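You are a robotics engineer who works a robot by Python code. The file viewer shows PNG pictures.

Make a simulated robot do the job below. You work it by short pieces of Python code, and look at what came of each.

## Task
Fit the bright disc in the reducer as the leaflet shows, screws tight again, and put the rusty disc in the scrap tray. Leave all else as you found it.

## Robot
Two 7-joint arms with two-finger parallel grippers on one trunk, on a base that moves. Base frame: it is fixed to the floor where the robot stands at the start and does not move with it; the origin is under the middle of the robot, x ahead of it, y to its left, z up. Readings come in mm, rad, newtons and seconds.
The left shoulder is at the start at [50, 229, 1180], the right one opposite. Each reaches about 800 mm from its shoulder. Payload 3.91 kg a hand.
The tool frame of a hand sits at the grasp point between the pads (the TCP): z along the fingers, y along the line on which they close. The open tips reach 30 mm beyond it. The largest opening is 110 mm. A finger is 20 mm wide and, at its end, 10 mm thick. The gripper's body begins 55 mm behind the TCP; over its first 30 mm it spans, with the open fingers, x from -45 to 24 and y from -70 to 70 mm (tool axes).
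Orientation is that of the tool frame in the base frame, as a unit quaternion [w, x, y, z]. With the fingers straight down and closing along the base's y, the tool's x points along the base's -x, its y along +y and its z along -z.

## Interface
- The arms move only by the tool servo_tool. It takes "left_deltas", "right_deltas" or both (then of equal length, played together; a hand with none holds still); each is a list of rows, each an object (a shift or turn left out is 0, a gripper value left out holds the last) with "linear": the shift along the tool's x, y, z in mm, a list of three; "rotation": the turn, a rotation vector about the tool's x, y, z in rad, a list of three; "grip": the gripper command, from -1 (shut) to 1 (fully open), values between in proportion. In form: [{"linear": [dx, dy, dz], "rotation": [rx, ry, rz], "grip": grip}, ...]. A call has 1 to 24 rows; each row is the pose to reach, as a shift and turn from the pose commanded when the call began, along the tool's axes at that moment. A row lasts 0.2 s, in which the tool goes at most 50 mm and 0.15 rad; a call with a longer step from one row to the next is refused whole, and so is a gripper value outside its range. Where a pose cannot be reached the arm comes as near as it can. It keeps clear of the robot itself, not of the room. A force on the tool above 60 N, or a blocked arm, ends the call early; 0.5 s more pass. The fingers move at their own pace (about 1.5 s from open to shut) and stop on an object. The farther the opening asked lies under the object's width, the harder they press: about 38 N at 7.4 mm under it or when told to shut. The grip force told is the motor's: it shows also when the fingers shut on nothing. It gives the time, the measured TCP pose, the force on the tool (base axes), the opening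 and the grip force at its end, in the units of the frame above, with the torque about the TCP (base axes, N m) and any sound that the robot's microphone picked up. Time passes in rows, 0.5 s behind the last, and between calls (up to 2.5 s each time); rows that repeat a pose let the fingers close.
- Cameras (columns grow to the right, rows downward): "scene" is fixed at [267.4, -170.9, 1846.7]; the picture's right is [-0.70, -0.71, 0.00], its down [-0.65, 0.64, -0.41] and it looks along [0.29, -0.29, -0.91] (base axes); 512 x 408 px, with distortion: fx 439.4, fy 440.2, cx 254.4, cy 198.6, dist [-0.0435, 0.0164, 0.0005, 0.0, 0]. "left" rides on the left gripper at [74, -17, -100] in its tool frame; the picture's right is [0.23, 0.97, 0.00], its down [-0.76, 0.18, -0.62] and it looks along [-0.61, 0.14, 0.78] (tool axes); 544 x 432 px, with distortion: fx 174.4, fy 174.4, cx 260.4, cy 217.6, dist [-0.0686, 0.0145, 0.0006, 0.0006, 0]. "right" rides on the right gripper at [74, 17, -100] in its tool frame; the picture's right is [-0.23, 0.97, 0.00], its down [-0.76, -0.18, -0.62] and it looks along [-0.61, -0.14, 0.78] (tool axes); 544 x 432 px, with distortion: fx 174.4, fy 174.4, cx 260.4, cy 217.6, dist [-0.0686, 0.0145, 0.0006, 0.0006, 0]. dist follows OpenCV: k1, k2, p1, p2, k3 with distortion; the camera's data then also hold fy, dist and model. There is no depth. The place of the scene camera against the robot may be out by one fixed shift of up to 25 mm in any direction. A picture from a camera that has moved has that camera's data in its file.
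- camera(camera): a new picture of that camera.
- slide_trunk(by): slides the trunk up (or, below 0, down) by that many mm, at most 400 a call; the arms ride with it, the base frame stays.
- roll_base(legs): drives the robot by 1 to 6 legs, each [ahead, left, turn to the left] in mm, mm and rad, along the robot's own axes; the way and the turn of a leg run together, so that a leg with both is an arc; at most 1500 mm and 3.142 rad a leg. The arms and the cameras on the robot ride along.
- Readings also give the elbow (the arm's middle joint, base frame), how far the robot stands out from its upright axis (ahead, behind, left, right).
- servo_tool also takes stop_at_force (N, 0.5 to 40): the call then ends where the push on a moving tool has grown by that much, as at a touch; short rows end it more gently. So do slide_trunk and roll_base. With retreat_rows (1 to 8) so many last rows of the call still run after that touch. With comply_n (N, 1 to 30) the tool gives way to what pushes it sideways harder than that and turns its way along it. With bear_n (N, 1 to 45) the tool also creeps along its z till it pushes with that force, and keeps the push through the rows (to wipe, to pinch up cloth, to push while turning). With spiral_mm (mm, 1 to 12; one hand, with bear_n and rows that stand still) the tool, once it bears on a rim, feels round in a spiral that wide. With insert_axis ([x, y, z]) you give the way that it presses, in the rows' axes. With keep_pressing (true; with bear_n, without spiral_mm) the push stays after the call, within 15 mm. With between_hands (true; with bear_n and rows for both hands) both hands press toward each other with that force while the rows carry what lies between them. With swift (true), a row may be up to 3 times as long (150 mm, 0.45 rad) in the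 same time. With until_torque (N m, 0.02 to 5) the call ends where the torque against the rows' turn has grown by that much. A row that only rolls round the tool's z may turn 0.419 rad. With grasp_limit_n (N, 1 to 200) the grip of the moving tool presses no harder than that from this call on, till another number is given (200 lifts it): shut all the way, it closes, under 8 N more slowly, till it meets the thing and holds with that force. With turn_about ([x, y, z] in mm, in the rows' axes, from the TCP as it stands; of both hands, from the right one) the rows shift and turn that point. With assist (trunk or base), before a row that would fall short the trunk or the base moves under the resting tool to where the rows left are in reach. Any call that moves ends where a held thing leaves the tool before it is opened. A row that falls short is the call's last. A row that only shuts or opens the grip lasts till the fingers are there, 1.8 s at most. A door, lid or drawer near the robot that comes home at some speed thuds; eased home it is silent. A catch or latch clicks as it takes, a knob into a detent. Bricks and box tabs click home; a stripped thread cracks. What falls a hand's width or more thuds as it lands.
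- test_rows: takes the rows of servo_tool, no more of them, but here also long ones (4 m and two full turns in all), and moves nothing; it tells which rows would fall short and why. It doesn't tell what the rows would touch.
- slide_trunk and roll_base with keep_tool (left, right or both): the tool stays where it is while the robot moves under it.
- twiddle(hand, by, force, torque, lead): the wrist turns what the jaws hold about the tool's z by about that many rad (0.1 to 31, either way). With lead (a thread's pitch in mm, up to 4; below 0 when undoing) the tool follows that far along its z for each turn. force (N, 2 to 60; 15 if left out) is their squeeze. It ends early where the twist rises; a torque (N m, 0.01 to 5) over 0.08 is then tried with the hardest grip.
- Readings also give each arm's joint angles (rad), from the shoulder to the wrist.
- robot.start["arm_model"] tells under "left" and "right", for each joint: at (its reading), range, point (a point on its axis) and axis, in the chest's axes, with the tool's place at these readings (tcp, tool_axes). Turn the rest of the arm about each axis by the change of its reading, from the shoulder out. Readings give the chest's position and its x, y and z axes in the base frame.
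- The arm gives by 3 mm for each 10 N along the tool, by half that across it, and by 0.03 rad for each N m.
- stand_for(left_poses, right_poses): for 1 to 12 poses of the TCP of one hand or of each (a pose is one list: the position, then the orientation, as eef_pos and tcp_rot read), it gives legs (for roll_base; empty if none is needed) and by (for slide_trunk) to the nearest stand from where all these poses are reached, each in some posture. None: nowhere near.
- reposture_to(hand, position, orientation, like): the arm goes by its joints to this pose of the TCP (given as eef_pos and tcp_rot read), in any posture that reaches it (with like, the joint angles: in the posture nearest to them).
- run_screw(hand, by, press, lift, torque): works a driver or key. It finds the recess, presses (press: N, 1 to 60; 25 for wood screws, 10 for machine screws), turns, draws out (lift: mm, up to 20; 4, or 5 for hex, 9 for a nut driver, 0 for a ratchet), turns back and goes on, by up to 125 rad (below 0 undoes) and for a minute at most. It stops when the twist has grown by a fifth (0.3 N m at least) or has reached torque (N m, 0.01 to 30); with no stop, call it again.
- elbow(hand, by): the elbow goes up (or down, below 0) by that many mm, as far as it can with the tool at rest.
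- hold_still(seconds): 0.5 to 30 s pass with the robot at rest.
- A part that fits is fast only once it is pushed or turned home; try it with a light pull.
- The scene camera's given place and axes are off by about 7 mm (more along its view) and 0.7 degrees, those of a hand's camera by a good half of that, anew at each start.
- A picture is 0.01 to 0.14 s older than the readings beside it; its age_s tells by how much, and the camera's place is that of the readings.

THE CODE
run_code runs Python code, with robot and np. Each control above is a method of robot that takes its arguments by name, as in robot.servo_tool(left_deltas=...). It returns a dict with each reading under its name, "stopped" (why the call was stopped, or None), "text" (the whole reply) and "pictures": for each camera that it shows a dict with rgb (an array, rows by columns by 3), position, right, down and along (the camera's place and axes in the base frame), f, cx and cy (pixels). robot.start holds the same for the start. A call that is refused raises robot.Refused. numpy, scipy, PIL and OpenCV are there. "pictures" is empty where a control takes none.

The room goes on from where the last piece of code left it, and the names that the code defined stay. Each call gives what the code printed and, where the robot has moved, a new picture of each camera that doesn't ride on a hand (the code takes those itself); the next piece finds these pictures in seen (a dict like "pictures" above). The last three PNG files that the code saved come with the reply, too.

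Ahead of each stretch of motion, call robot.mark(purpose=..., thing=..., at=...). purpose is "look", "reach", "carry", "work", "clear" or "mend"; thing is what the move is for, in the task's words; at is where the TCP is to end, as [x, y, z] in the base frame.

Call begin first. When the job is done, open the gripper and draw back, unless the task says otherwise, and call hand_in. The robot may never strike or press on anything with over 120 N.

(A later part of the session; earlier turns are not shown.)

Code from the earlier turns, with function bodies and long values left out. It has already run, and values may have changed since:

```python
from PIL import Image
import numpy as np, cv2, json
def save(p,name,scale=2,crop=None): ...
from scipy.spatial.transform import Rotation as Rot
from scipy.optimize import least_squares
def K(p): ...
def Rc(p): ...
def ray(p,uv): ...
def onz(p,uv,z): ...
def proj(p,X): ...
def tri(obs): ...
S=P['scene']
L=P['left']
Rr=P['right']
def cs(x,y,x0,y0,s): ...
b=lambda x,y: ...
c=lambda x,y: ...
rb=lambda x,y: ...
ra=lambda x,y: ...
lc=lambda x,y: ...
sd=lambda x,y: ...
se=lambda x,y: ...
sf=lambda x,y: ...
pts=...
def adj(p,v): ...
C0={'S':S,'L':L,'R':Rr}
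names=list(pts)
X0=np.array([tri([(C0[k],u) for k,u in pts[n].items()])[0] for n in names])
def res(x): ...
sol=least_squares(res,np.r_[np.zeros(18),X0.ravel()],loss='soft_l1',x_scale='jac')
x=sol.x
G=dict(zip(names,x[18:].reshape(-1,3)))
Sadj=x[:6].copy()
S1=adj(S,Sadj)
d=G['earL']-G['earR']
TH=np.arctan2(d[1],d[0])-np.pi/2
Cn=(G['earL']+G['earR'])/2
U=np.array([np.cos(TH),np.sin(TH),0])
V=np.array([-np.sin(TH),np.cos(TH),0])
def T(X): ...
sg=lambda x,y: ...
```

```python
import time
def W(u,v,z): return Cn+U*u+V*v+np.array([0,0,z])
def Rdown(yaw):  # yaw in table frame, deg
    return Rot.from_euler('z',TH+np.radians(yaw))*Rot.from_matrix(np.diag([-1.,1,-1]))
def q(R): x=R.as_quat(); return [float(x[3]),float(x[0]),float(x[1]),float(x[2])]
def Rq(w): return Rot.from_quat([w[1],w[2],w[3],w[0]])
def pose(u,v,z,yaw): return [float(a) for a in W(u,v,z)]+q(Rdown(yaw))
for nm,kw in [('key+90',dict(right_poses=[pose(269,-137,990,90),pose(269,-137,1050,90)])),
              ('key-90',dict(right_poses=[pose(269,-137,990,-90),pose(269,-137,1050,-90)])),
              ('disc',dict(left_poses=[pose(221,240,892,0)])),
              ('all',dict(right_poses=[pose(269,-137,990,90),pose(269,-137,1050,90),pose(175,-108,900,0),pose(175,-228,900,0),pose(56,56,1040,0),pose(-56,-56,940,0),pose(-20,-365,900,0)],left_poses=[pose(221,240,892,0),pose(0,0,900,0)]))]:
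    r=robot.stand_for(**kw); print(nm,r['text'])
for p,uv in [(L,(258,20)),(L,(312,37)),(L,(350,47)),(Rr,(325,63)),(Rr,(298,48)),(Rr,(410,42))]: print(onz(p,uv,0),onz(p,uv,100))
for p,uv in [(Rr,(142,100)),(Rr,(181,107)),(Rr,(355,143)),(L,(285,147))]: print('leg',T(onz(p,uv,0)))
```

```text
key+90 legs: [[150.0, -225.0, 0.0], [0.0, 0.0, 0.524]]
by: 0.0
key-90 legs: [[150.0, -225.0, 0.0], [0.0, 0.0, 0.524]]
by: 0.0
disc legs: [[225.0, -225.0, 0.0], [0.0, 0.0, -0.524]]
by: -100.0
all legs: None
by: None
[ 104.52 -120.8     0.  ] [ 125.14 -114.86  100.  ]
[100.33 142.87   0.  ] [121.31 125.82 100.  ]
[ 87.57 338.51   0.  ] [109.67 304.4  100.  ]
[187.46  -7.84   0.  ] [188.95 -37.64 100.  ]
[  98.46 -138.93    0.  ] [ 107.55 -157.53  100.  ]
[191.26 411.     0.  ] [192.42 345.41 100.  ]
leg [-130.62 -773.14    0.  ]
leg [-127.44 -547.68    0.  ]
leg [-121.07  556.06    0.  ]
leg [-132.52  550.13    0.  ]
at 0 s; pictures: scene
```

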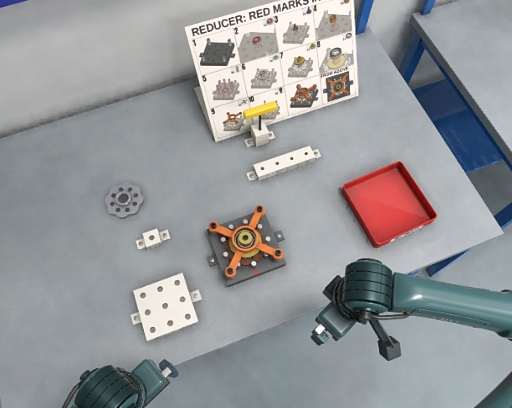

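```python
AM=robot.start['arm_model']
def fk(h,qv,full=False):
    m=AM[h]; Rm=np.eye(3); t=np.zeros(3); ax=[];pt=[]
    for i in range(7):
        a=np.array(m['axis'][i]); a=a/np.linalg.norm(a); p=np.array(m['point'][i])
        ax.append(Rm@a); pt.append(Rm@p+t)
        Ri=Rot.from_rotvec(a*(qv[i]-m['at'][i])).as_matrix()
        t=t+Rm@(p-Ri@p); Rm=Rm@Ri
    X=Rm@np.array(m['tcp'])+t; Rt=Rm@np.array(m['tool_axes']).T
    return (X,Rt,np.array(ax),np.array(pt)) if full else (X,Rt)
def ik(h,X,Rt,q0,w=0.02):
    rg=np.array(AM[h]['range']); q0=np.clip(q0,rg[:,0]+0.021,rg[:,1]-0.021)
    def f(qv):
        x,r=fk(h,qv); return np.r_[(x-X),200*Rot.from_matrix(r@Rt.T).as_rotvec(),w*10*(qv-q0)]
    s=least_squares(f,q0,bounds=(rg[:,0]+0.02,rg[:,1]-0.02),max_nfev=60)
    return s.x,np.linalg.norm(s.fun[:6])
def inchest(stand,u,v,z,yaw):
    su,sv,hd,zc=stand; Rz=Rot.from_euler('z',np.radians(hd))
    X=Rz.inv().apply([u-su,v-sv,z-zc]); Rt=(Rz.inv()*Rot.from_euler('z',np.radians(yaw))).as_matrix()@np.diag([-1.,1,-1])
    return X,Rt
for h in ['left','right']:
    m=AM[h];p=np.array(m['point']); 
    X,Rt,ax,pt=fk(h,[0,0,0,0,0,0,0],True); print(h,X,'\n',Rt,'\n',ax,'\n',pt)
for stand in [(-346,20,0,1130),(-346,20,0,1180),(-330,20,0,1180)]:
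  print(stand)
  for h,tg in [('right',(269,-137,990,90)),('right',(269,-137,990,-90)),('right',(269,-137,1050,90)),('right',(175,-108,900,0)),('right',(56,56,1040,0)),('right',(-56,-56,1040,0)),('right',(-56,-56,940,0)),('right',(-20,-365,900,0)),('left',(221,240,892,0)),('left',(0,0,900,0))]:
    qq,e=ik(h,*inchest(stand,*tg),np.array(AM[h]['at'])); print(h,tg,qq,round(e,1))
```

```text
left [  50.04  228.9  -799.97] 
 [[-1. -0.  0.]
 [-0.  1. -0.]
 [-0. -0. -1.]] 
 [[ 0. -1.  0.]
 [ 1.  0. -0.]
 [ 0.  0.  1.]
 [ 0. -1.  0.]
 [ 0.  0.  1.]
 [ 0. -1.  0.]
 [-0.  0.  1.]] 
 [[  50.    164.6     0.  ]
 [  50.    229.      0.  ]
 [  49.97  229.02  -92.97]
 [  70.02  229.05 -310.  ]
 [  50.02  229.01 -405.94]
 [  50.04  228.91 -609.97]
 [  50.04  228.9  -664.97]]
right [  50.21 -228.93 -800.03] 
 [[-1. -0.  0.]
 [-0.  1.  0.]
 [-0.  0. -1.]] 
 [[ 0. -1.  0.]
 [-1.  0. -0.]
 [ 0.  0. -1.]
 [ 0. -1. -0.]
 [ 0.  0. -1.]
 [ 0. -1. -0.]
 [ 0.  0. -1.]] 
 [[  50.   -164.6     0.  ]
 [  50.   -229.      0.  ]
 [  50.01 -228.95  -93.02]
 [  70.02 -228.94 -310.  ]
 [  50.07 -228.96 -406.  ]
 [  50.08 -228.9  -610.03]
 [  50.16 -228.94 -665.03]]
(-346, 20, 0, 1130)
right (269, -137, 990, 90) [ 2.23  0.29 -2.55  1.73 -1.7   0.64 -2.98] 140.6
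right (269, -137, 990, -90) [ 1.49  0.26 -1.14  0.85 -1.91  1.82 -1.03] 0.0
right (269, -137, 1050, 90) [ 2.35  0.29 -2.55  1.77 -1.64  0.66 -2.98] 155.0
right (175, -108, 900, 0) [-1.13  2.55  0.89  1.73 -1.26  0.95 -2.2 ] 56.0
right (56, 56, 1040, 0) [ 1.61  0.13 -1.3   1.61 -1.52  1.84 -1.65] 0.0
right (-56, -56, 1040, 0) [-1.13  2.55  1.53  2.26 -1.16  1.48 -1.5 ] 7.4
right (-56, -56, 940, 0) [ 1.15  0.48 -1.18  2.3  -1.74  1.95 -1.42] 0.0
right (-20, -365, 900, 0) [ 0.53  1.57 -0.67  2.17 -1.65  1.46 -2.53] 0.0
left (221, 240, 892, 0) [ 1.53  0.59 -1.67  1.24  1.58 -1.45  0.65] 0.0
left (0, 0, 900, 0) [ 1.56  0.22 -1.69  1.89  1.52 -1.46  1.67] 0.0
(-346, 20, 0, 1180)
right (269, -137, 990, 90) [ 2.12  0.28 -2.55  1.69 -1.75  0.63 -2.98] 130.3
right (269, -137, 990, -90) [ 1.38  0.26 -1.09  0.87 -2.    1.76 -1.04] 0.0
right (269, -137, 1050, 90) [ 2.25  0.29 -2.55  1.74 -1.69  0.65 -2.98] 142.9
right (175, -108, 900, 0) [ 1.17  0.45 -1.24  1.41 -1.95  1.65 -2.26] 0.0
right (56, 56, 1040, 0) [-1.13  2.55  1.27  2.07 -1.29  1.04 -1.75] 104.2
right (-56, -56, 1040, 0) [-1.13  2.55  1.35  2.32 -1.28  1.32 -1.49] 11.7
right (-56, -56, 940, 0) [ 0.96  0.48 -1.18  2.29 -1.95  1.96 -1.52] 0.0
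right (-20, -365, 900, 0) [ 0.45  1.52 -0.75  2.13 -1.77  1.35 -2.53] 0.0
left (221, 240, 892, 0) [ 1.46  0.57 -1.7   1.2   1.55 -1.36  0.64] 0.0
left (0, 0, 900, 0) [ 1.47  0.21 -1.76  1.86  1.41 -1.4   1.67] 0.0
(-330, 20, 0, 1180)
right (269, -137, 990, 90) [ 2.14  0.29 -2.55  1.73 -1.74  0.64 -2.98] 125.1
right (269, -137, 990, -90) [ 1.35  0.31 -1.1   1.01 -1.97  1.79 -0.97] 0.0
right (269, -137, 1050, 90) [ 2.27  0.3  -2.55  1.78 -1.67  0.66 -2.98] 138.1
right (175, -108, 900, 0) [ 1.13  0.48 -1.21  1.49 -1.97  1.68 -2.22] 0.0
right (56, 56, 1040, 0) [-1.13  2.55  1.29  2.1  -1.29  1.05 -1.71] 101.5
right (-56, -56, 1040, 0) [-1.13  2.55  1.37  2.36 -1.28  1.31 -1.44] 12.2
right (-56, -56, 940, 0) [ 0.94  0.48 -1.19  2.34 -1.96  1.98 -1.47] 0.0
right (-20, -365, 900, 0) [ 0.43  1.58 -0.77  2.19 -1.76  1.29 -2.51] 0.0
left (221, 240, 892, 0) [ 1.46  0.61 -1.72  1.3   1.54 -1.35  0.69] 0.0
left (0, 0, 900, 0) [ 1.46  0.21 -1.76  1.91  1.4  -1.4   1.72] 0.0
at 0 s; pictures: none, as the robot has not moved
```

```python
def sf_(**kw):
    r=robot.stand_for(**kw)
    if r['legs'] is None: return None
    x=np.zeros(3);hd=0
    for a,l,t in r['legs']:
        x+=Rot.from_euler('z',hd+t/2).apply([a,l,0]); hd+=t
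    return T(x)[:2],round(np.degrees(hd-TH),1),r['by']
RP=[pose(269,-137,990,-90),pose(269,-137,1045,-90),pose(175,-108,900,-90),pose(175,-228,900,-90),pose(56,56,1040,-90),pose(-56,-56,940,-90),pose(-20,-365,900,-90)]
print(sf_(right_poses=RP))
print(sf_(right_poses=RP,left_poses=[pose(221,240,892,0),pose(0,0,900,0)]))
print(sf_(right_poses=RP,left_poses=[pose(221,240,892,45),pose(0,0,900,45)]))
print(sf_(right_poses=RP,left_poses=[pose(0,0,900,45)]))
for u in [150,200,250,300,350]:
    print(u,sf_(right_poses=[pose(u,-209,1000,-90)],left_poses=[pose(u,249,1000,90)]))
```

```text
(array([-415.2 ,   -9.76]), np.float64(38.4), 100.0)
None
None
(array([-415.2 ,   -9.76]), np.float64(23.4), -100.0)
150 (array([-346.36,   20.02]), np.float64(8.4), 0.0)
200 (array([-346.36,   20.02]), np.float64(8.4), 0.0)
250 (array([-346.36,   20.02]), np.float64(8.4), 0.0)
300 None
350 None
at 0 s; pictures: scene
```

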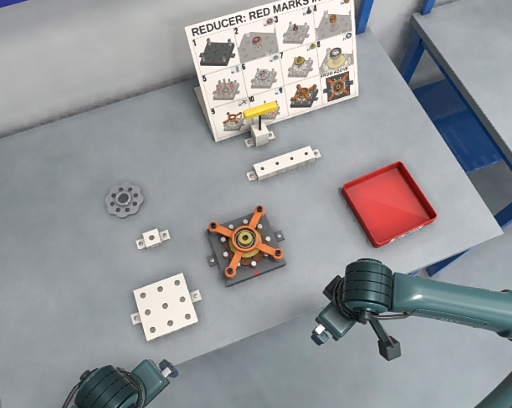

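```python
tgt=W(-354,20,0); th=TH+np.radians(4)
al=Rot.from_euler('z',-th/2).apply(tgt)/np.sinc(th/2/np.pi)
print(tgt,th,al)
rel=np.array([277.9,-373.4,1071.4]); 
robot.mark(purpose='reach',thing='hex key (stand at the reducer)',at=[float(a) for a in tgt+Rot.from_euler('z',th).apply(rel)])
t0=time.time()
r=robot.roll_base(legs=[[float(al[0]),float(al[1]),float(th)]])
print(r['text'],time.time()-t0)
print(T([*r['robot x, y, heading'][:2],0]),np.degrees(r['robot x, y, heading'][2]-TH))
PIC={}
def snap(name,cams=('left','right')):
    out=[]
    for cc in cams:
        rr=robot.camera(camera=cc); p=rr['pictures'][cc]; p['cam']=cc; p['rd']={k:v for k,v in rr.items() if k!='pictures'}; PIC[name+cc[0].upper()]=p; out.append(p)
    return out
snap('1',('left','right','scene'))
save(PIC['1L'],'a.png',2.5); save(PIC['1R'],'b.png',2)
print(PIC['1L']['rd'].keys())
```

```text
[ 217.99 -221.98    0.  ] -0.3383704150868351 [ 253.46 -182.98    0.  ]
t: 2.3
left_eef_pos: [596.8, -392.7, 1048.2]
left_tcp_rot: [0.0, 0.169, 0.986, 0.0]
left_force: [0.5, -0.3, -0.1]
left_moment: [-0.02, -0.03, -0.01]
left_width: 110.1
left_gripper_force: 0.0
left_joint angles: [1.71, 0.166, -1.552, 1.6, 1.71, -1.609, 1.438]
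left_elbow: [639.6, -96.3, 1224.1]
right_eef_pos: [355.0, -666.5, 1071.4]
right_tcp_rot: [0.001, 0.169, 0.986, 0.0]
right_force: [0.3, -0.3, -0.2]
right_moment: [-0.02, -0.06, 0.0]
right_width: 110.2
right_gripper_force: 0.0
right_joint angles: [0.719, 1.791, -0.482, 2.314, -1.279, 1.639, -2.513]
right_elbow: [63.9, -734.3, 1234.6]
trunk travel left (down, up): [-400.0, 103.0]
robot x, y, heading: [217.8, -221.6, -0.338]
stands out: [460.0, 295.0, 312.0, 602.0]
chest position: [216.7, -221.4, 1180.1]
chest axes: [[0.9433, -0.3319, 0.0007], [0.3319, 0.9433, -0.0006], [-0.0004, 0.0008, 1.0]] 1.0958068370819092
[-354.32   20.28    0.  ] 4.02122322114362
dict_keys(['stopped', 'text', 'taken'])
at 2 s; pictures: scene, a.png, b.png
```

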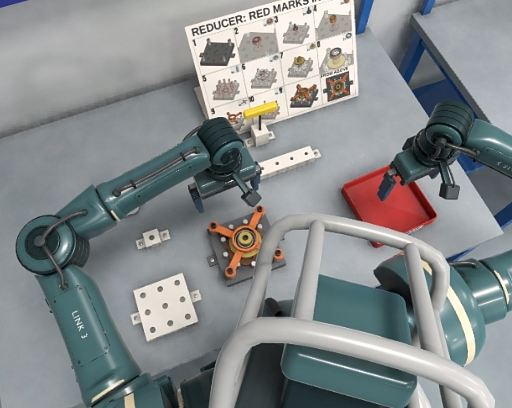

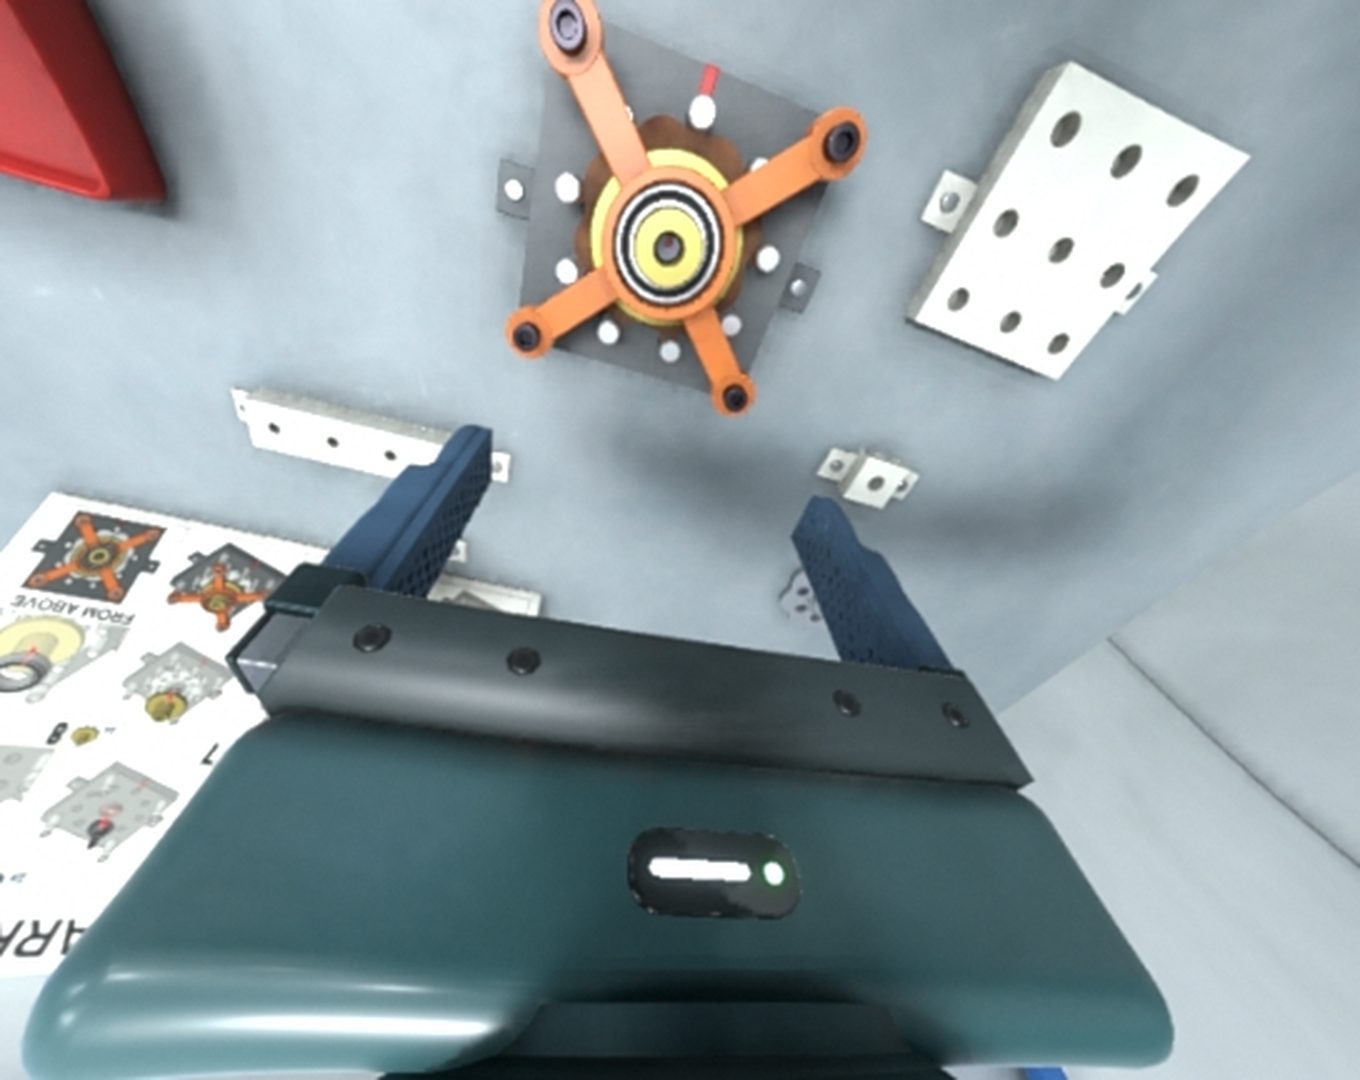

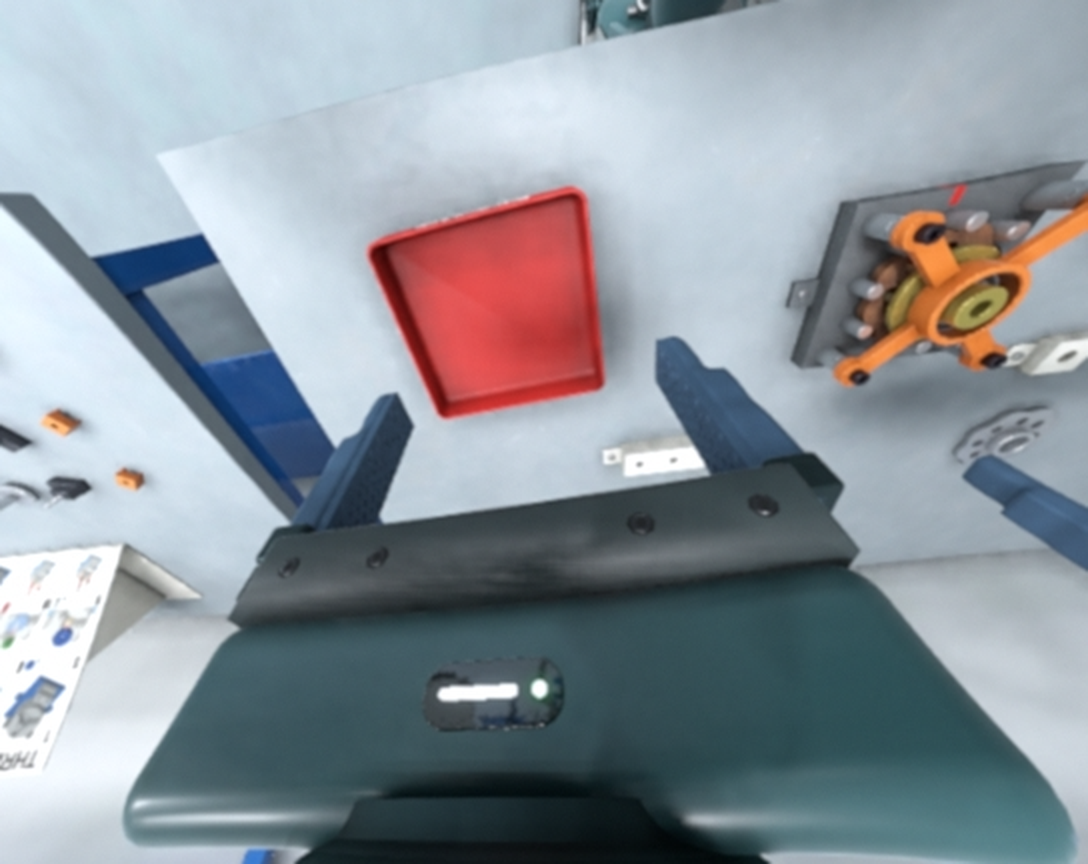

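```python
RD={'1':r}
save(PIC['1L'],'a.png',8,(190,0,360,175))
save(PIC['1R'],'b.png',9,(390,70,544,240))
im=Image.fromarray(PIC['1L']['rgb']).crop((0,190,130,400)).rotate(180).resize((910,1470),Image.LANCZOS); im.save('c.png')
print(PIC['1L']['position'],PIC['1R']['position'],PIC['1L']['rd'])
```

```text
[ 520.9 -383.7 1147.4] [ 292.6 -625.4 1171.6] {'stopped': None, 'text': 'taken', 'taken': ''}
at 2 s; pictures: a.png, b.png, c.png
```

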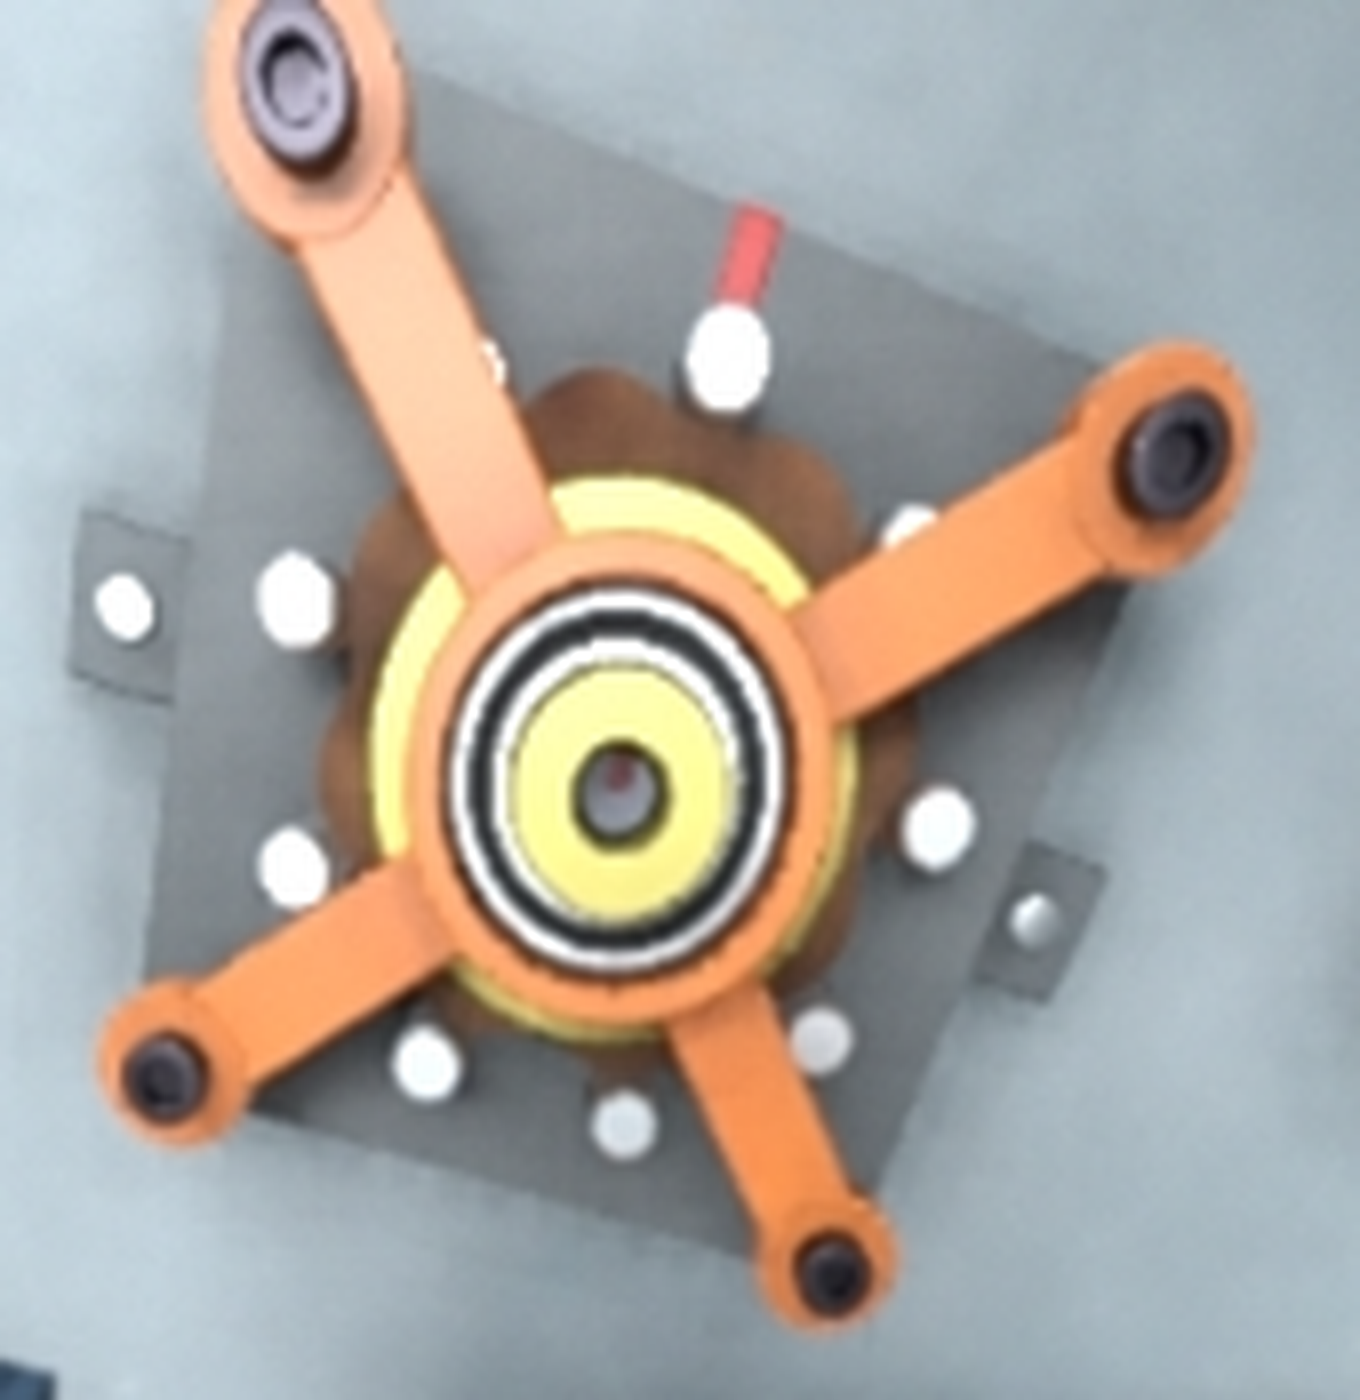

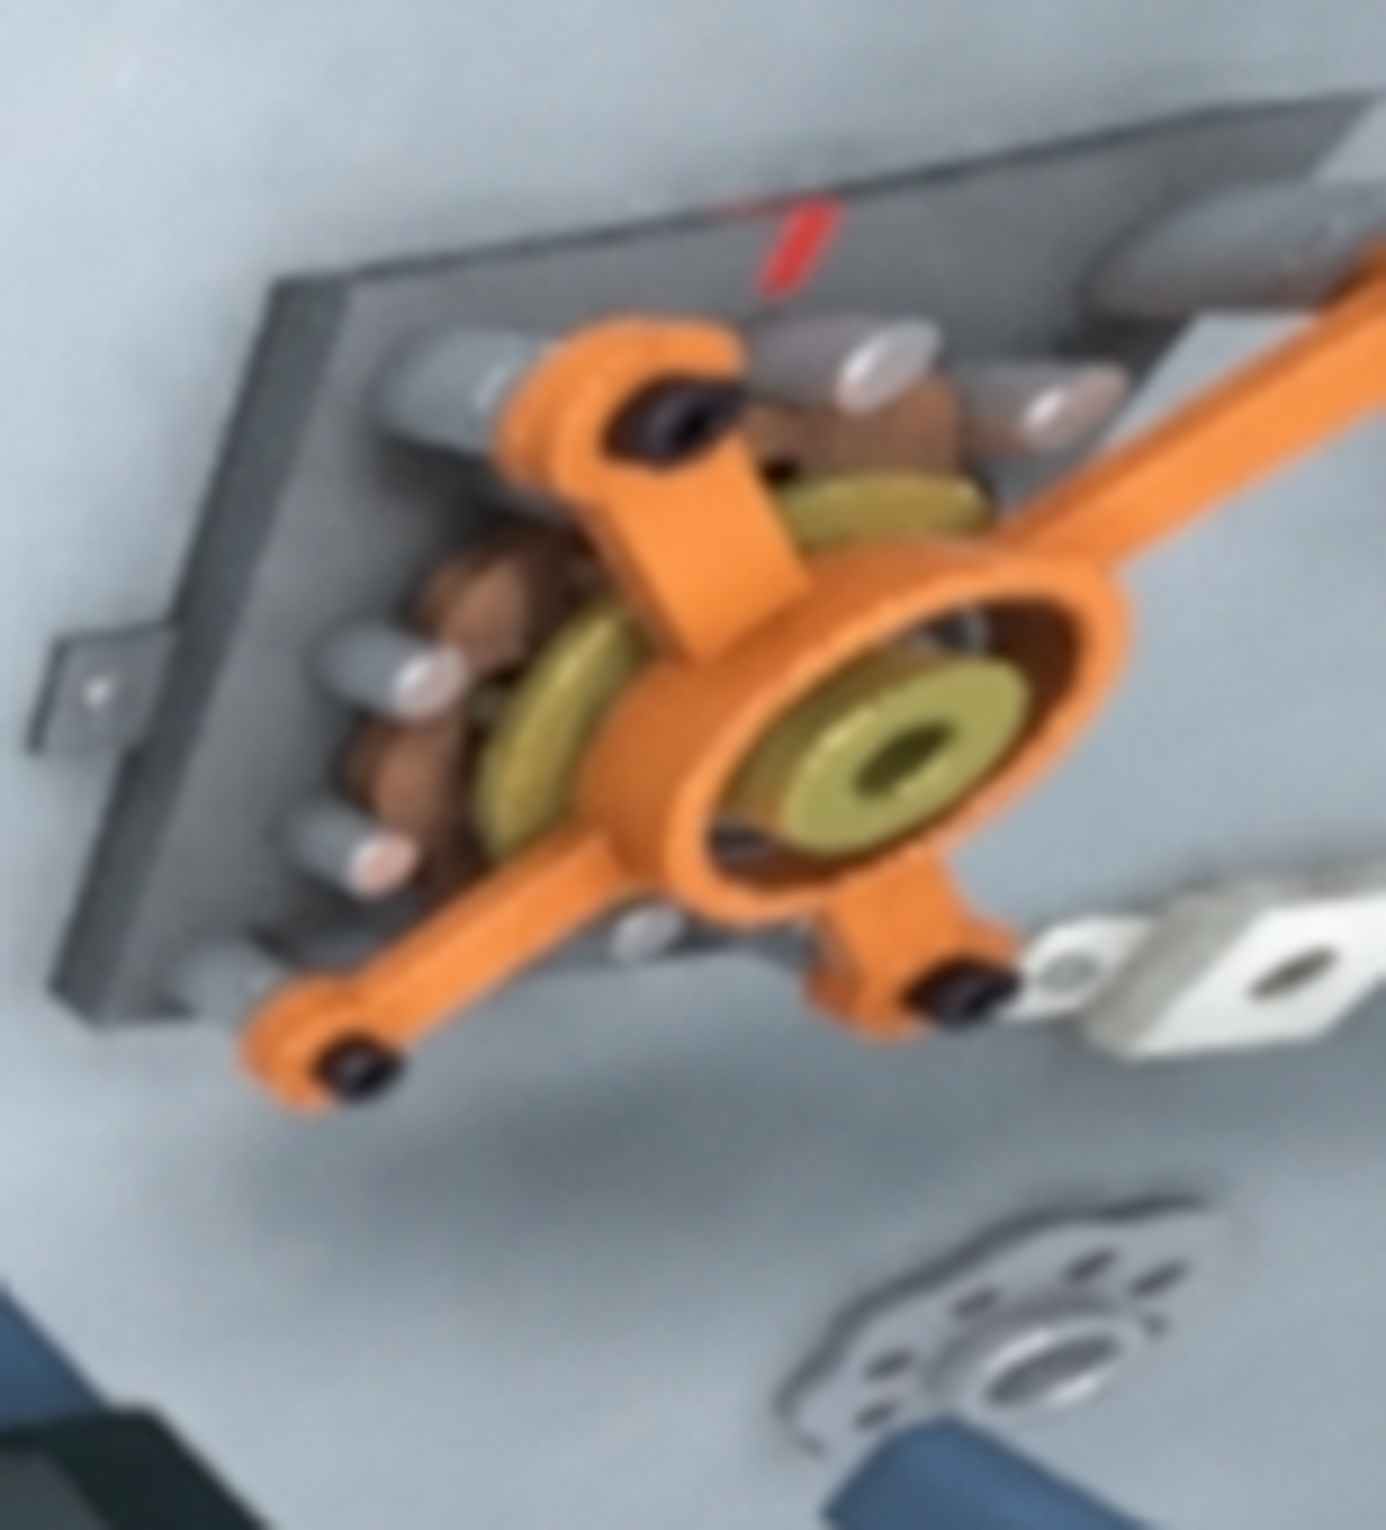

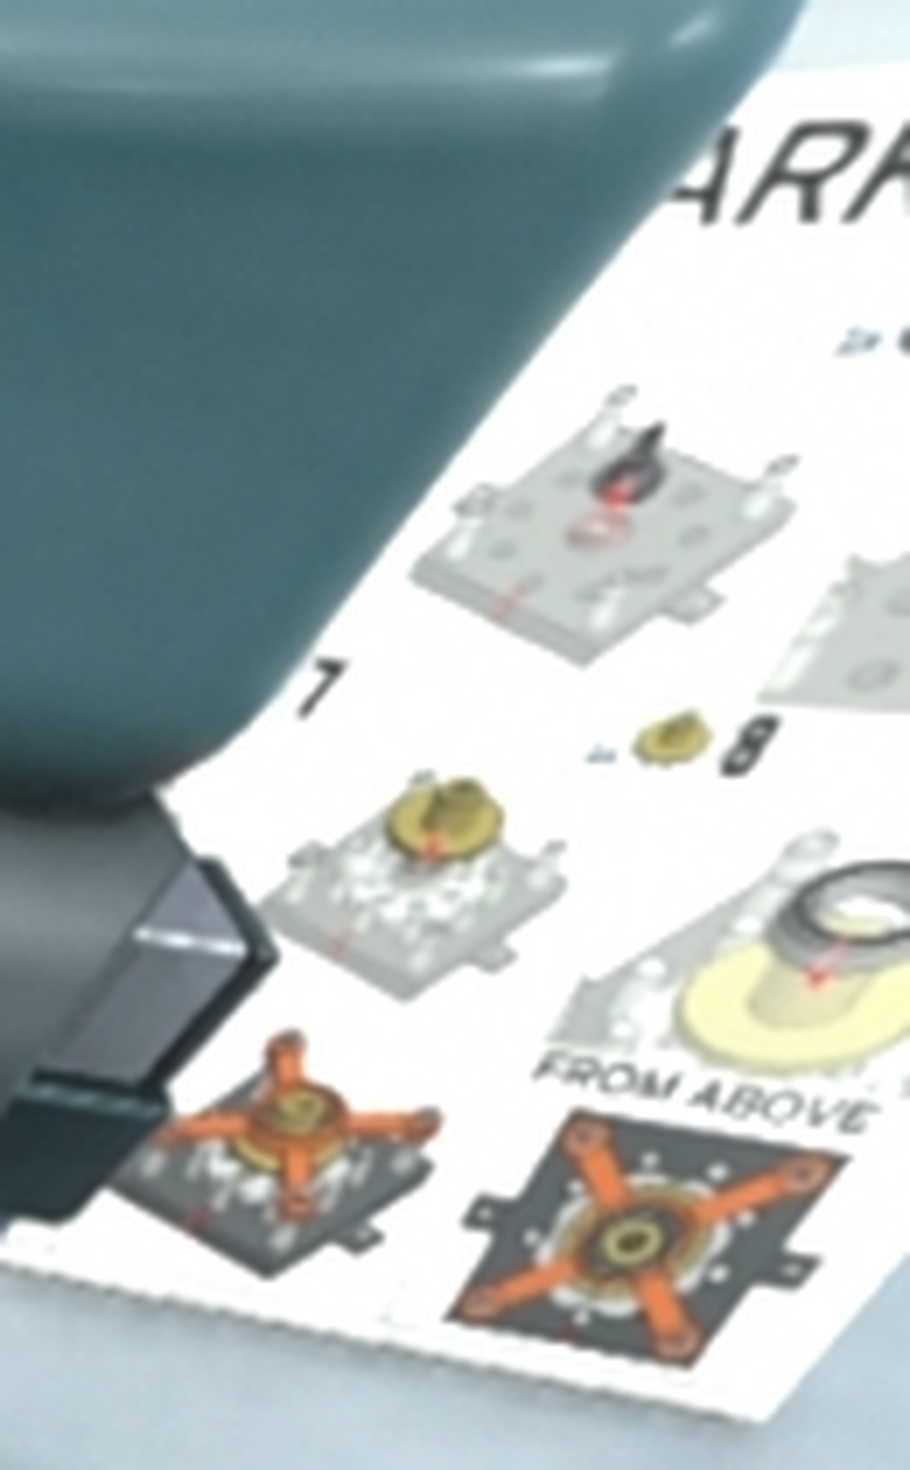

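```python
PIC['0S']=S;PIC['0L']=L;PIC['0R']=Rr
for k,cc in [('0S','scene'),('0L','left'),('0R','right')]: PIC[k]['cam']=cc
RD['0']=robot.start
# nominal mounts
def mount(h):
    s=-1 if h=='left' else 1
    t=np.array([74.,17*s,-100]); 
    return t
for k in ['0L','1L','0R','1R']:
    p=PIC[k]; h=p['cam']; rd=RD[k[:-1]]; Rt=Rq(rd[h+'_tcp_rot']).as_matrix()
    print(k,Rt.T@(p['position']-np.array(rd[h+'_eef_pos'])),np.round(Rc(p)@Rt,4).tolist())
    X,Rf=fk(h,rd[h+'_joint angles']); A=np.array(rd['chest axes']).T
    print('   fk',A@X+rd['chest position'],rd[h+'_eef_pos'])
save(PIC['1L'],'a.png',7,(350,15,510,215))
save(PIC['1L'],'b.png',10,(85,145,215,200))
save(PIC['1R'],'c.png',12,(292,210,362,245))
```

```text
0L [ 75.1  -19.7  -98.45] [[0.2278, 0.9737, 0.0011], [-0.7597, 0.1784, -0.6254], [-0.6091, 0.1416, 0.7803]]
   fk [ 415.41  -33.2  1046.8 ] [415.9, -33.0, 1048.5]
1L [ 74.56 -16.79 -99.2 ] [[0.2271, 0.9739, 0.002], [-0.762, 0.179, -0.6224], [-0.6065, 0.1398, 0.7827]]
   fk [ 597.11 -391.19 1047.71] [596.8, -392.7, 1048.2]
0R [ 72.3  15.9 -99.1] [[-0.2264, 0.974, -0.0004], [-0.7618, -0.1774, -0.623], [-0.6069, -0.1407, 0.7822]]
   fk [ 278.01 -373.03 1071.37] [277.2, -372.6, 1071.4]
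1R [  72.33   18.01 -100.34] [[-0.2277, 0.9737, 0.0009], [-0.7614, -0.1775, -0.6235], [-0.6069, -0.1427, 0.7818]]
   fk [ 354.78 -665.81 1072.39] [355.0, -666.5, 1071.4]
at 2 s; pictures: a.png, b.png, c.png
```

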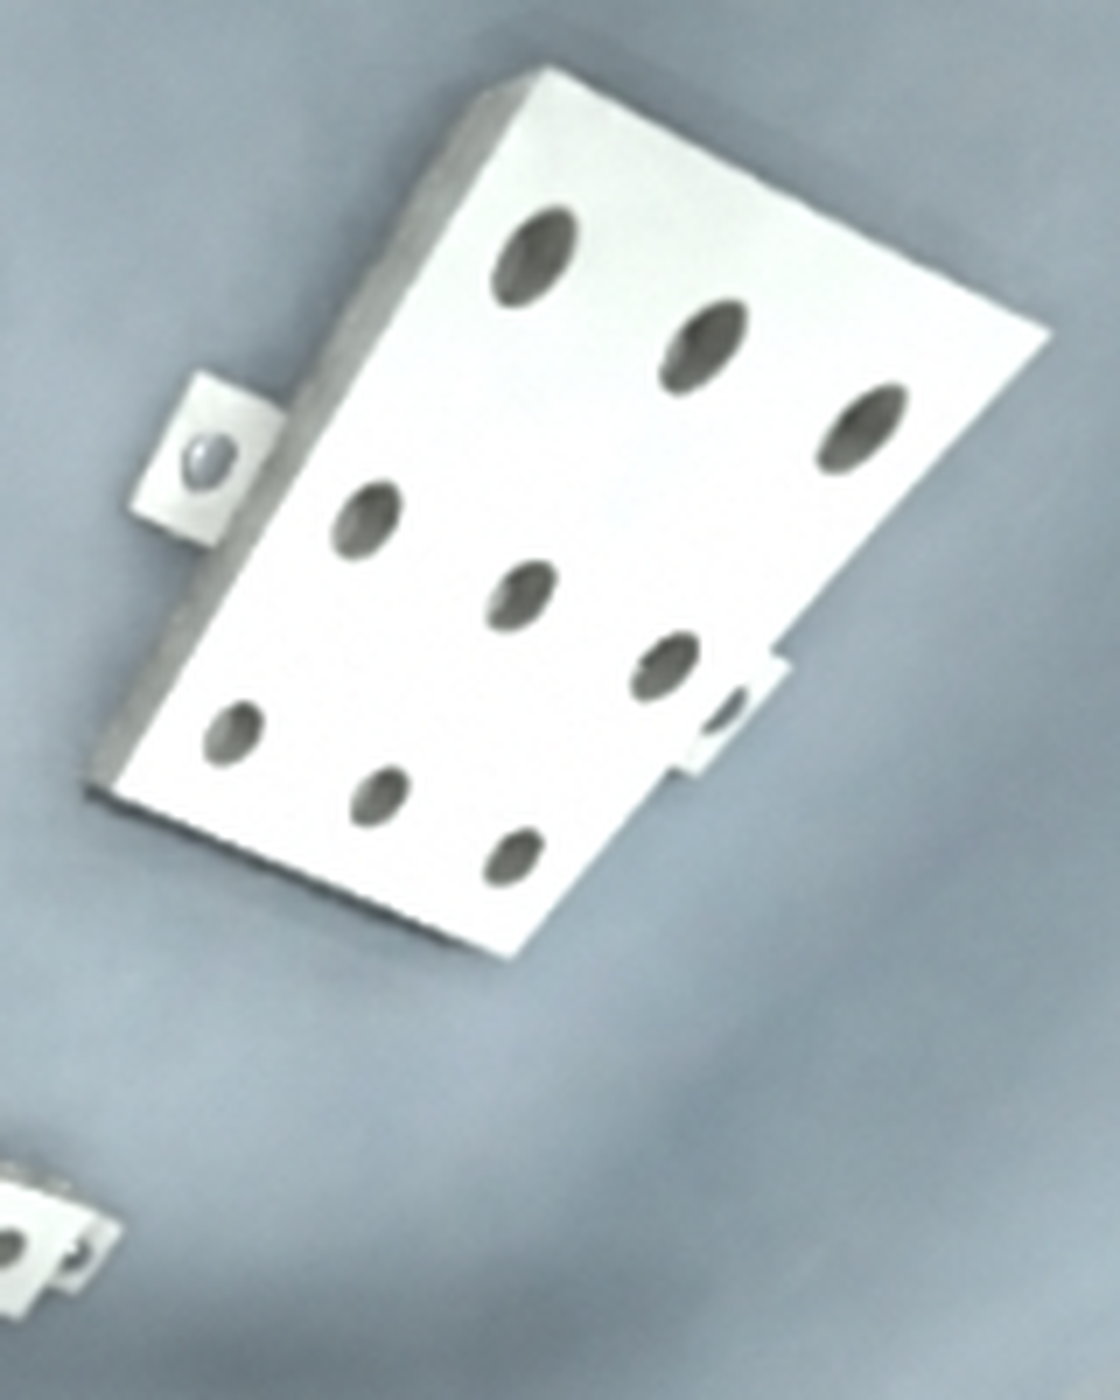

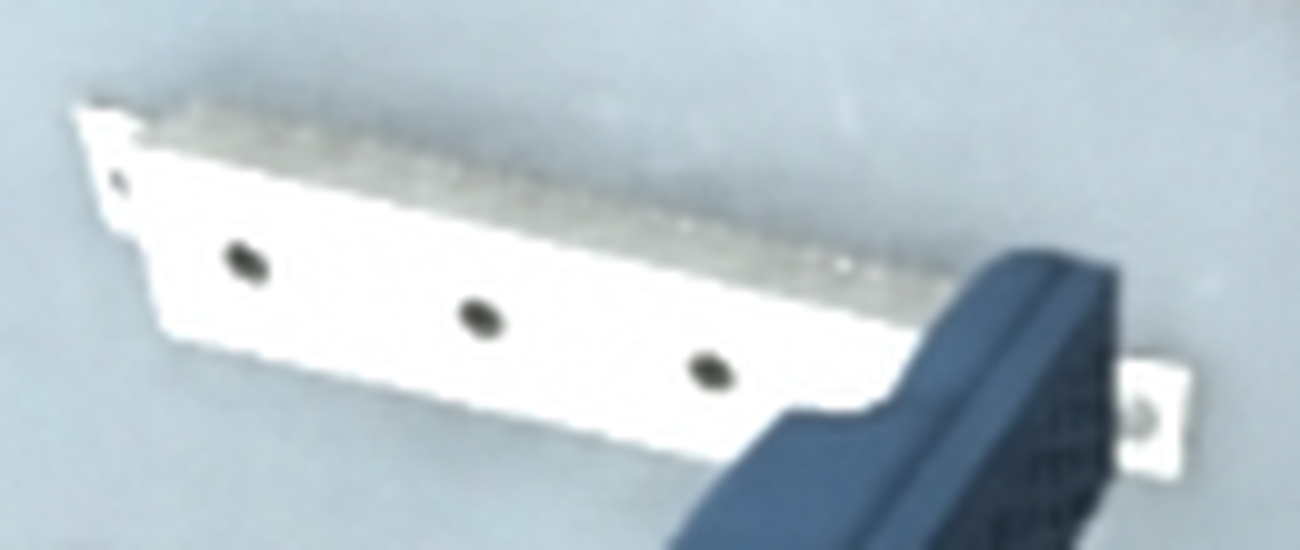

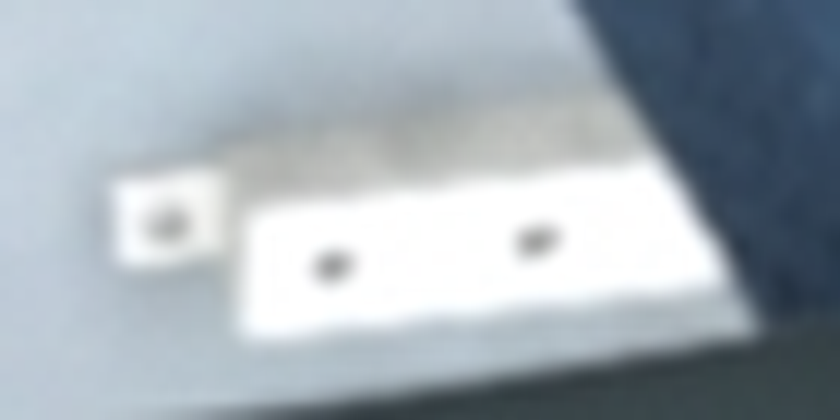

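```python
MR={}
for h,ks in [('left',['0L','1L']),('right',['0R','1R'])]:
    MR[h]=Rot.from_matrix([Rc(PIC[k])@Rq(RD[k[:-1]][h+'_tcp_rot']).as_matrix() for k in ks]).mean().as_matrix()
def toolpose(h,rd,p=None):
    Xs=[np.array(rd[h+'_eef_pos'])]; Rs=[Rq(rd[h+'_tcp_rot']).as_matrix()]
    A=np.array(rd['chest axes']).T; X,Rf=fk(h,rd[h+'_joint angles']); Xs.append(A@X+rd['chest position']); Rs.append(A@Rf)
    if p is not None:
        Rt=Rc(p).T@MR[h]; Rs.append(Rt); Xs.append(p['position']-Rt@mount(h))
    return np.mean(Xs,0),Rot.from_matrix(Rs).mean()
cmd={}
th1=-0.3383
for h,k in [('left','L'),('right','R')]:
    X0_,R0_=toolpose(h,RD['0'],PIC['0'+k]); X1_,R1_=toolpose(h,RD['1'],PIC['1'+k])
    Xp=np.array([217.9,-221.8,0])+Rot.from_euler('z',th1).apply(X0_)
    print(h,X1_,Xp,np.degrees((R1_*Rdown(4).inv()).as_rotvec()))
    cmd[h]=((X1_+Xp)/2,Rdown(np.degrees(th1-TH)))
from scipy.interpolate import PchipInterpolator, CubicSpline
def yaw_of(R):
    x=-R.as_matrix()[:,0]; return np.degrees((np.arctan2(x[1],x[0])-TH+np.pi)%(2*np.pi)-np.pi)
YAW={'left':4.0,'right':4.0}; GRIP={'left':1.0,'right':1.0}
def g_(w): return float(np.clip(-1+2*w/110,-1,1))
def path(h,wps,n=None,vmax=42,wmax=7.5,ease=True):
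    """wps: list of (u,v,z,yaw) in table frame; smooth path from the commanded pose"""
    P0=np.r_[T(cmd[h][0]),YAW[h]]; A=np.array([P0]+[list(w) for w in wps],float)
    seg=np.maximum(np.linalg.norm(np.diff(A[:,:3],axis=0),axis=1)/vmax,np.abs(np.diff(A[:,3]))/wmax)+1e-6
    s=np.r_[0,np.cumsum(seg)]; f=PchipInterpolator(s,A,axis=0) if len(A)>2 else (lambda t: A[0]+(A[1]-A[0])*(np.asarray(t)/s[-1])[:,None])
    ss=np.linspace(0,s[-1],400); D=f(ss); cost=np.r_[0,np.cumsum(np.maximum(np.linalg.norm(np.diff(D[:,:3],axis=0),axis=1)/vmax,np.abs(np.diff(D[:,3]))/wmax)+1e-9)]
    def prof(n):
        w=np.ones(n)
        if ease and n>=4: w[0]=0.55; w[-1]=0.35; w[-2]=0.75
        return np.cumsum(w)/w.sum(),w.max()/w.sum()
    m=1
    while prof(m)[1]*cost[-1]>1.0: m+=1
    n=max(m,n or 1)
    return f(np.interp(prof(n)[0]*cost[-1],cost,ss))
def rows(h,Pn,grip=None):
    X0,R0=cmd[h]; out=[]
    for i,p in enumerate(Pn):
        d=dict(linear=[float(a) for a in R0.inv().apply(W(*p[:3])-X0)],rotation=[float(a) for a in (R0.inv()*Rdown(p[3])).as_rotvec()])
        gi=grip[i] if isinstance(grip,(list,np.ndarray)) else grip
        if gi is not None: d['grip']=float(gi)
        out.append(d)
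    return out
LAST={}
def show(r,hs=('left','right')):
    for h in hs:
        Rm=Rq(r[h+'_tcp_rot']); zt=Rm.as_matrix()[:,2]
        F=np.array(r[h+'_force']); M=np.array(r[h+'_moment'])
        print(f"{h}: pos {T(r[h+'_eef_pos'])} cmd {T(cmd[h][0])} yaw {yaw_of(Rm):.1f} tilt {np.degrees([zt@U,zt@V])} F {np.array([F@U,F@V,F[2]])} M {np.array([M@U,M@V,M[2]])} w {r[h+'_width']} gf {r[h+'_gripper_force']} q {np.array(r[h+'_joint angles'])}")
    print('t',r['t'],'stopped',r['stopped'],'chest z',r['chest position'][2],{k:v for k,v in r.items() if k not in robot.start and k!='pictures'})
def go(left=None,right=None,gl=None,gr=None,n=None,test=False,vmax=42,wmax=7.5,ease=True,quiet=False,**kw):
    Ps={}
    for h,w in [('left',left),('right',right)]:
        if w is not None: Ps[h]=path(h,w,n,vmax,wmax,ease)
    N=max(len(p) for p in Ps.values())
    for h,w in [('left',left),('right',right)]:
        if w is not None: Ps[h]=path(h,w,N,vmax,wmax,ease)
    assert N<=24,N
    gg={'left':gl,'right':gr}
    args={h+'_deltas':rows(h,Ps[h],gg[h](Ps[h]) if callable(gg[h]) else gg[h]) for h in Ps}
    if test:
        r=robot.test_rows(**args); print(N,r['text']); return r
    r=robot.servo_tool(**args,**kw); LAST['r']=r
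    for h in Ps:
        cmd[h]=(W(*Ps[h][-1][:3]),Rdown(Ps[h][-1][3])); YAW[h]=Ps[h][-1][3]
    if not quiet: show(r,tuple(Ps))
    return r
print(T(cmd['left'][0]),T(cmd['right'][0]))
r=go(left=[(40,285,1030,-40)],right=[(269,-137,1045,-90)],gr=g_(50),test=True)
def virt(h,u,v,z,yaw):
    p=dict(PIC['1'+h[0].upper()]); Rt=Rdown(yaw).as_matrix(); p['position']=W(u,v,z)+Rt@mount(h); p['right'],p['down'],p['along']=MR[h]@Rt.T; return p
for c_ in [(40,285,1030,-40),(40,285,1030,-60),(80,285,1030,-50),(80,285,1030,-30)]:
    print(c_,proj(virt('left',*c_),[W(56,56,916),W(-56,56,916),W(56,-56,916),W(-56,-56,916),W(269,-137,890),W(221,240,860)]).round(0).tolist())
```

```text
left [ 596.68 -392.09 1047.72] [ 598.52 -391.68 1047.46] [-0.01  0.04 -0.05]
right [ 355.55 -666.18 1071.85] [ 356.36 -666.   1071.08] [-0.02 -0.07 -0.07]
[  61.87   14.74 1047.59] [ -51.08 -332.85 1071.47]
14 every row is in reach
(40, 285, 1030, -40) [[145.0, 228.0], [82.0, 174.0], [107.0, 247.0], [44.0, 205.0], [165.0, 294.0], [280.0, 233.0]]
(40, 285, 1030, -60) [[184.0, 252.0], [124.0, 221.0], [161.0, 275.0], [108.0, 252.0], [221.0, 306.0], [310.0, 224.0]]
(80, 285, 1030, -50) [[145.0, 228.0], [76.0, 181.0], [116.0, 253.0], [53.0, 218.0], [182.0, 296.0], [285.0, 218.0]]
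(80, 285, 1030, -30) [[106.0, 190.0], [24.0, 104.0], [56.0, 208.0], [-47.0, 135.0], [124.0, 275.0], [259.0, 221.0]]
at 2 s; pictures: scene
```

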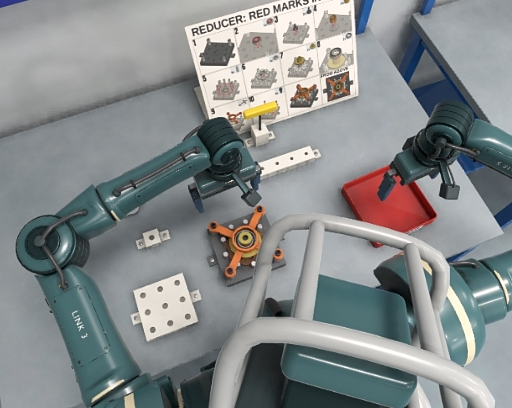

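```python
robot.mark(purpose='reach',thing='hex key',at=[float(a) for a in W(269,-137,1045)])
r=go(left=[(80,285,1030,-42)],right=[(269,-137,1045,-90)],gr=g_(50),gl=g_(48))
RD['2']=r; snap('2',('left','right','scene'))
save(PIC['2L'],'a.png',2.5); save(PIC['2R'],'b.png',2.5)
```

```text
left: pos [  81.01  285.14 1030.3 ] cmd [  80.  285. 1030.] yaw -42.1 tilt [-0.04 -0.23] F [ 0.89 -0.05  0.7 ] M [ 0.02 -0.04  0.  ] w 47.5 gf 0.0 q [ 1.63  0.91 -1.52  1.83  1.63 -1.65  0.12]
right: pos [ 268.62 -137.84 1044.7 ] cmd [ 269. -137. 1045.] yaw -90.0 tilt [-0.09 -0.35] F [-0.18 -0.84  0.4 ] M [-0.    0.01 -0.01] w 50.0 gf 0.2 q [ 1.55  0.39 -1.31  0.92 -1.75  1.77 -0.98]
t 5.6 stopped None chest z 1182.3 {"left joints allow a turn about the tool's z of": [3.142, -2.793], "right joints allow a turn about the tool's z of": [4.014, -1.92]}
at 6 s; pictures: scene, a.png, b.png
```

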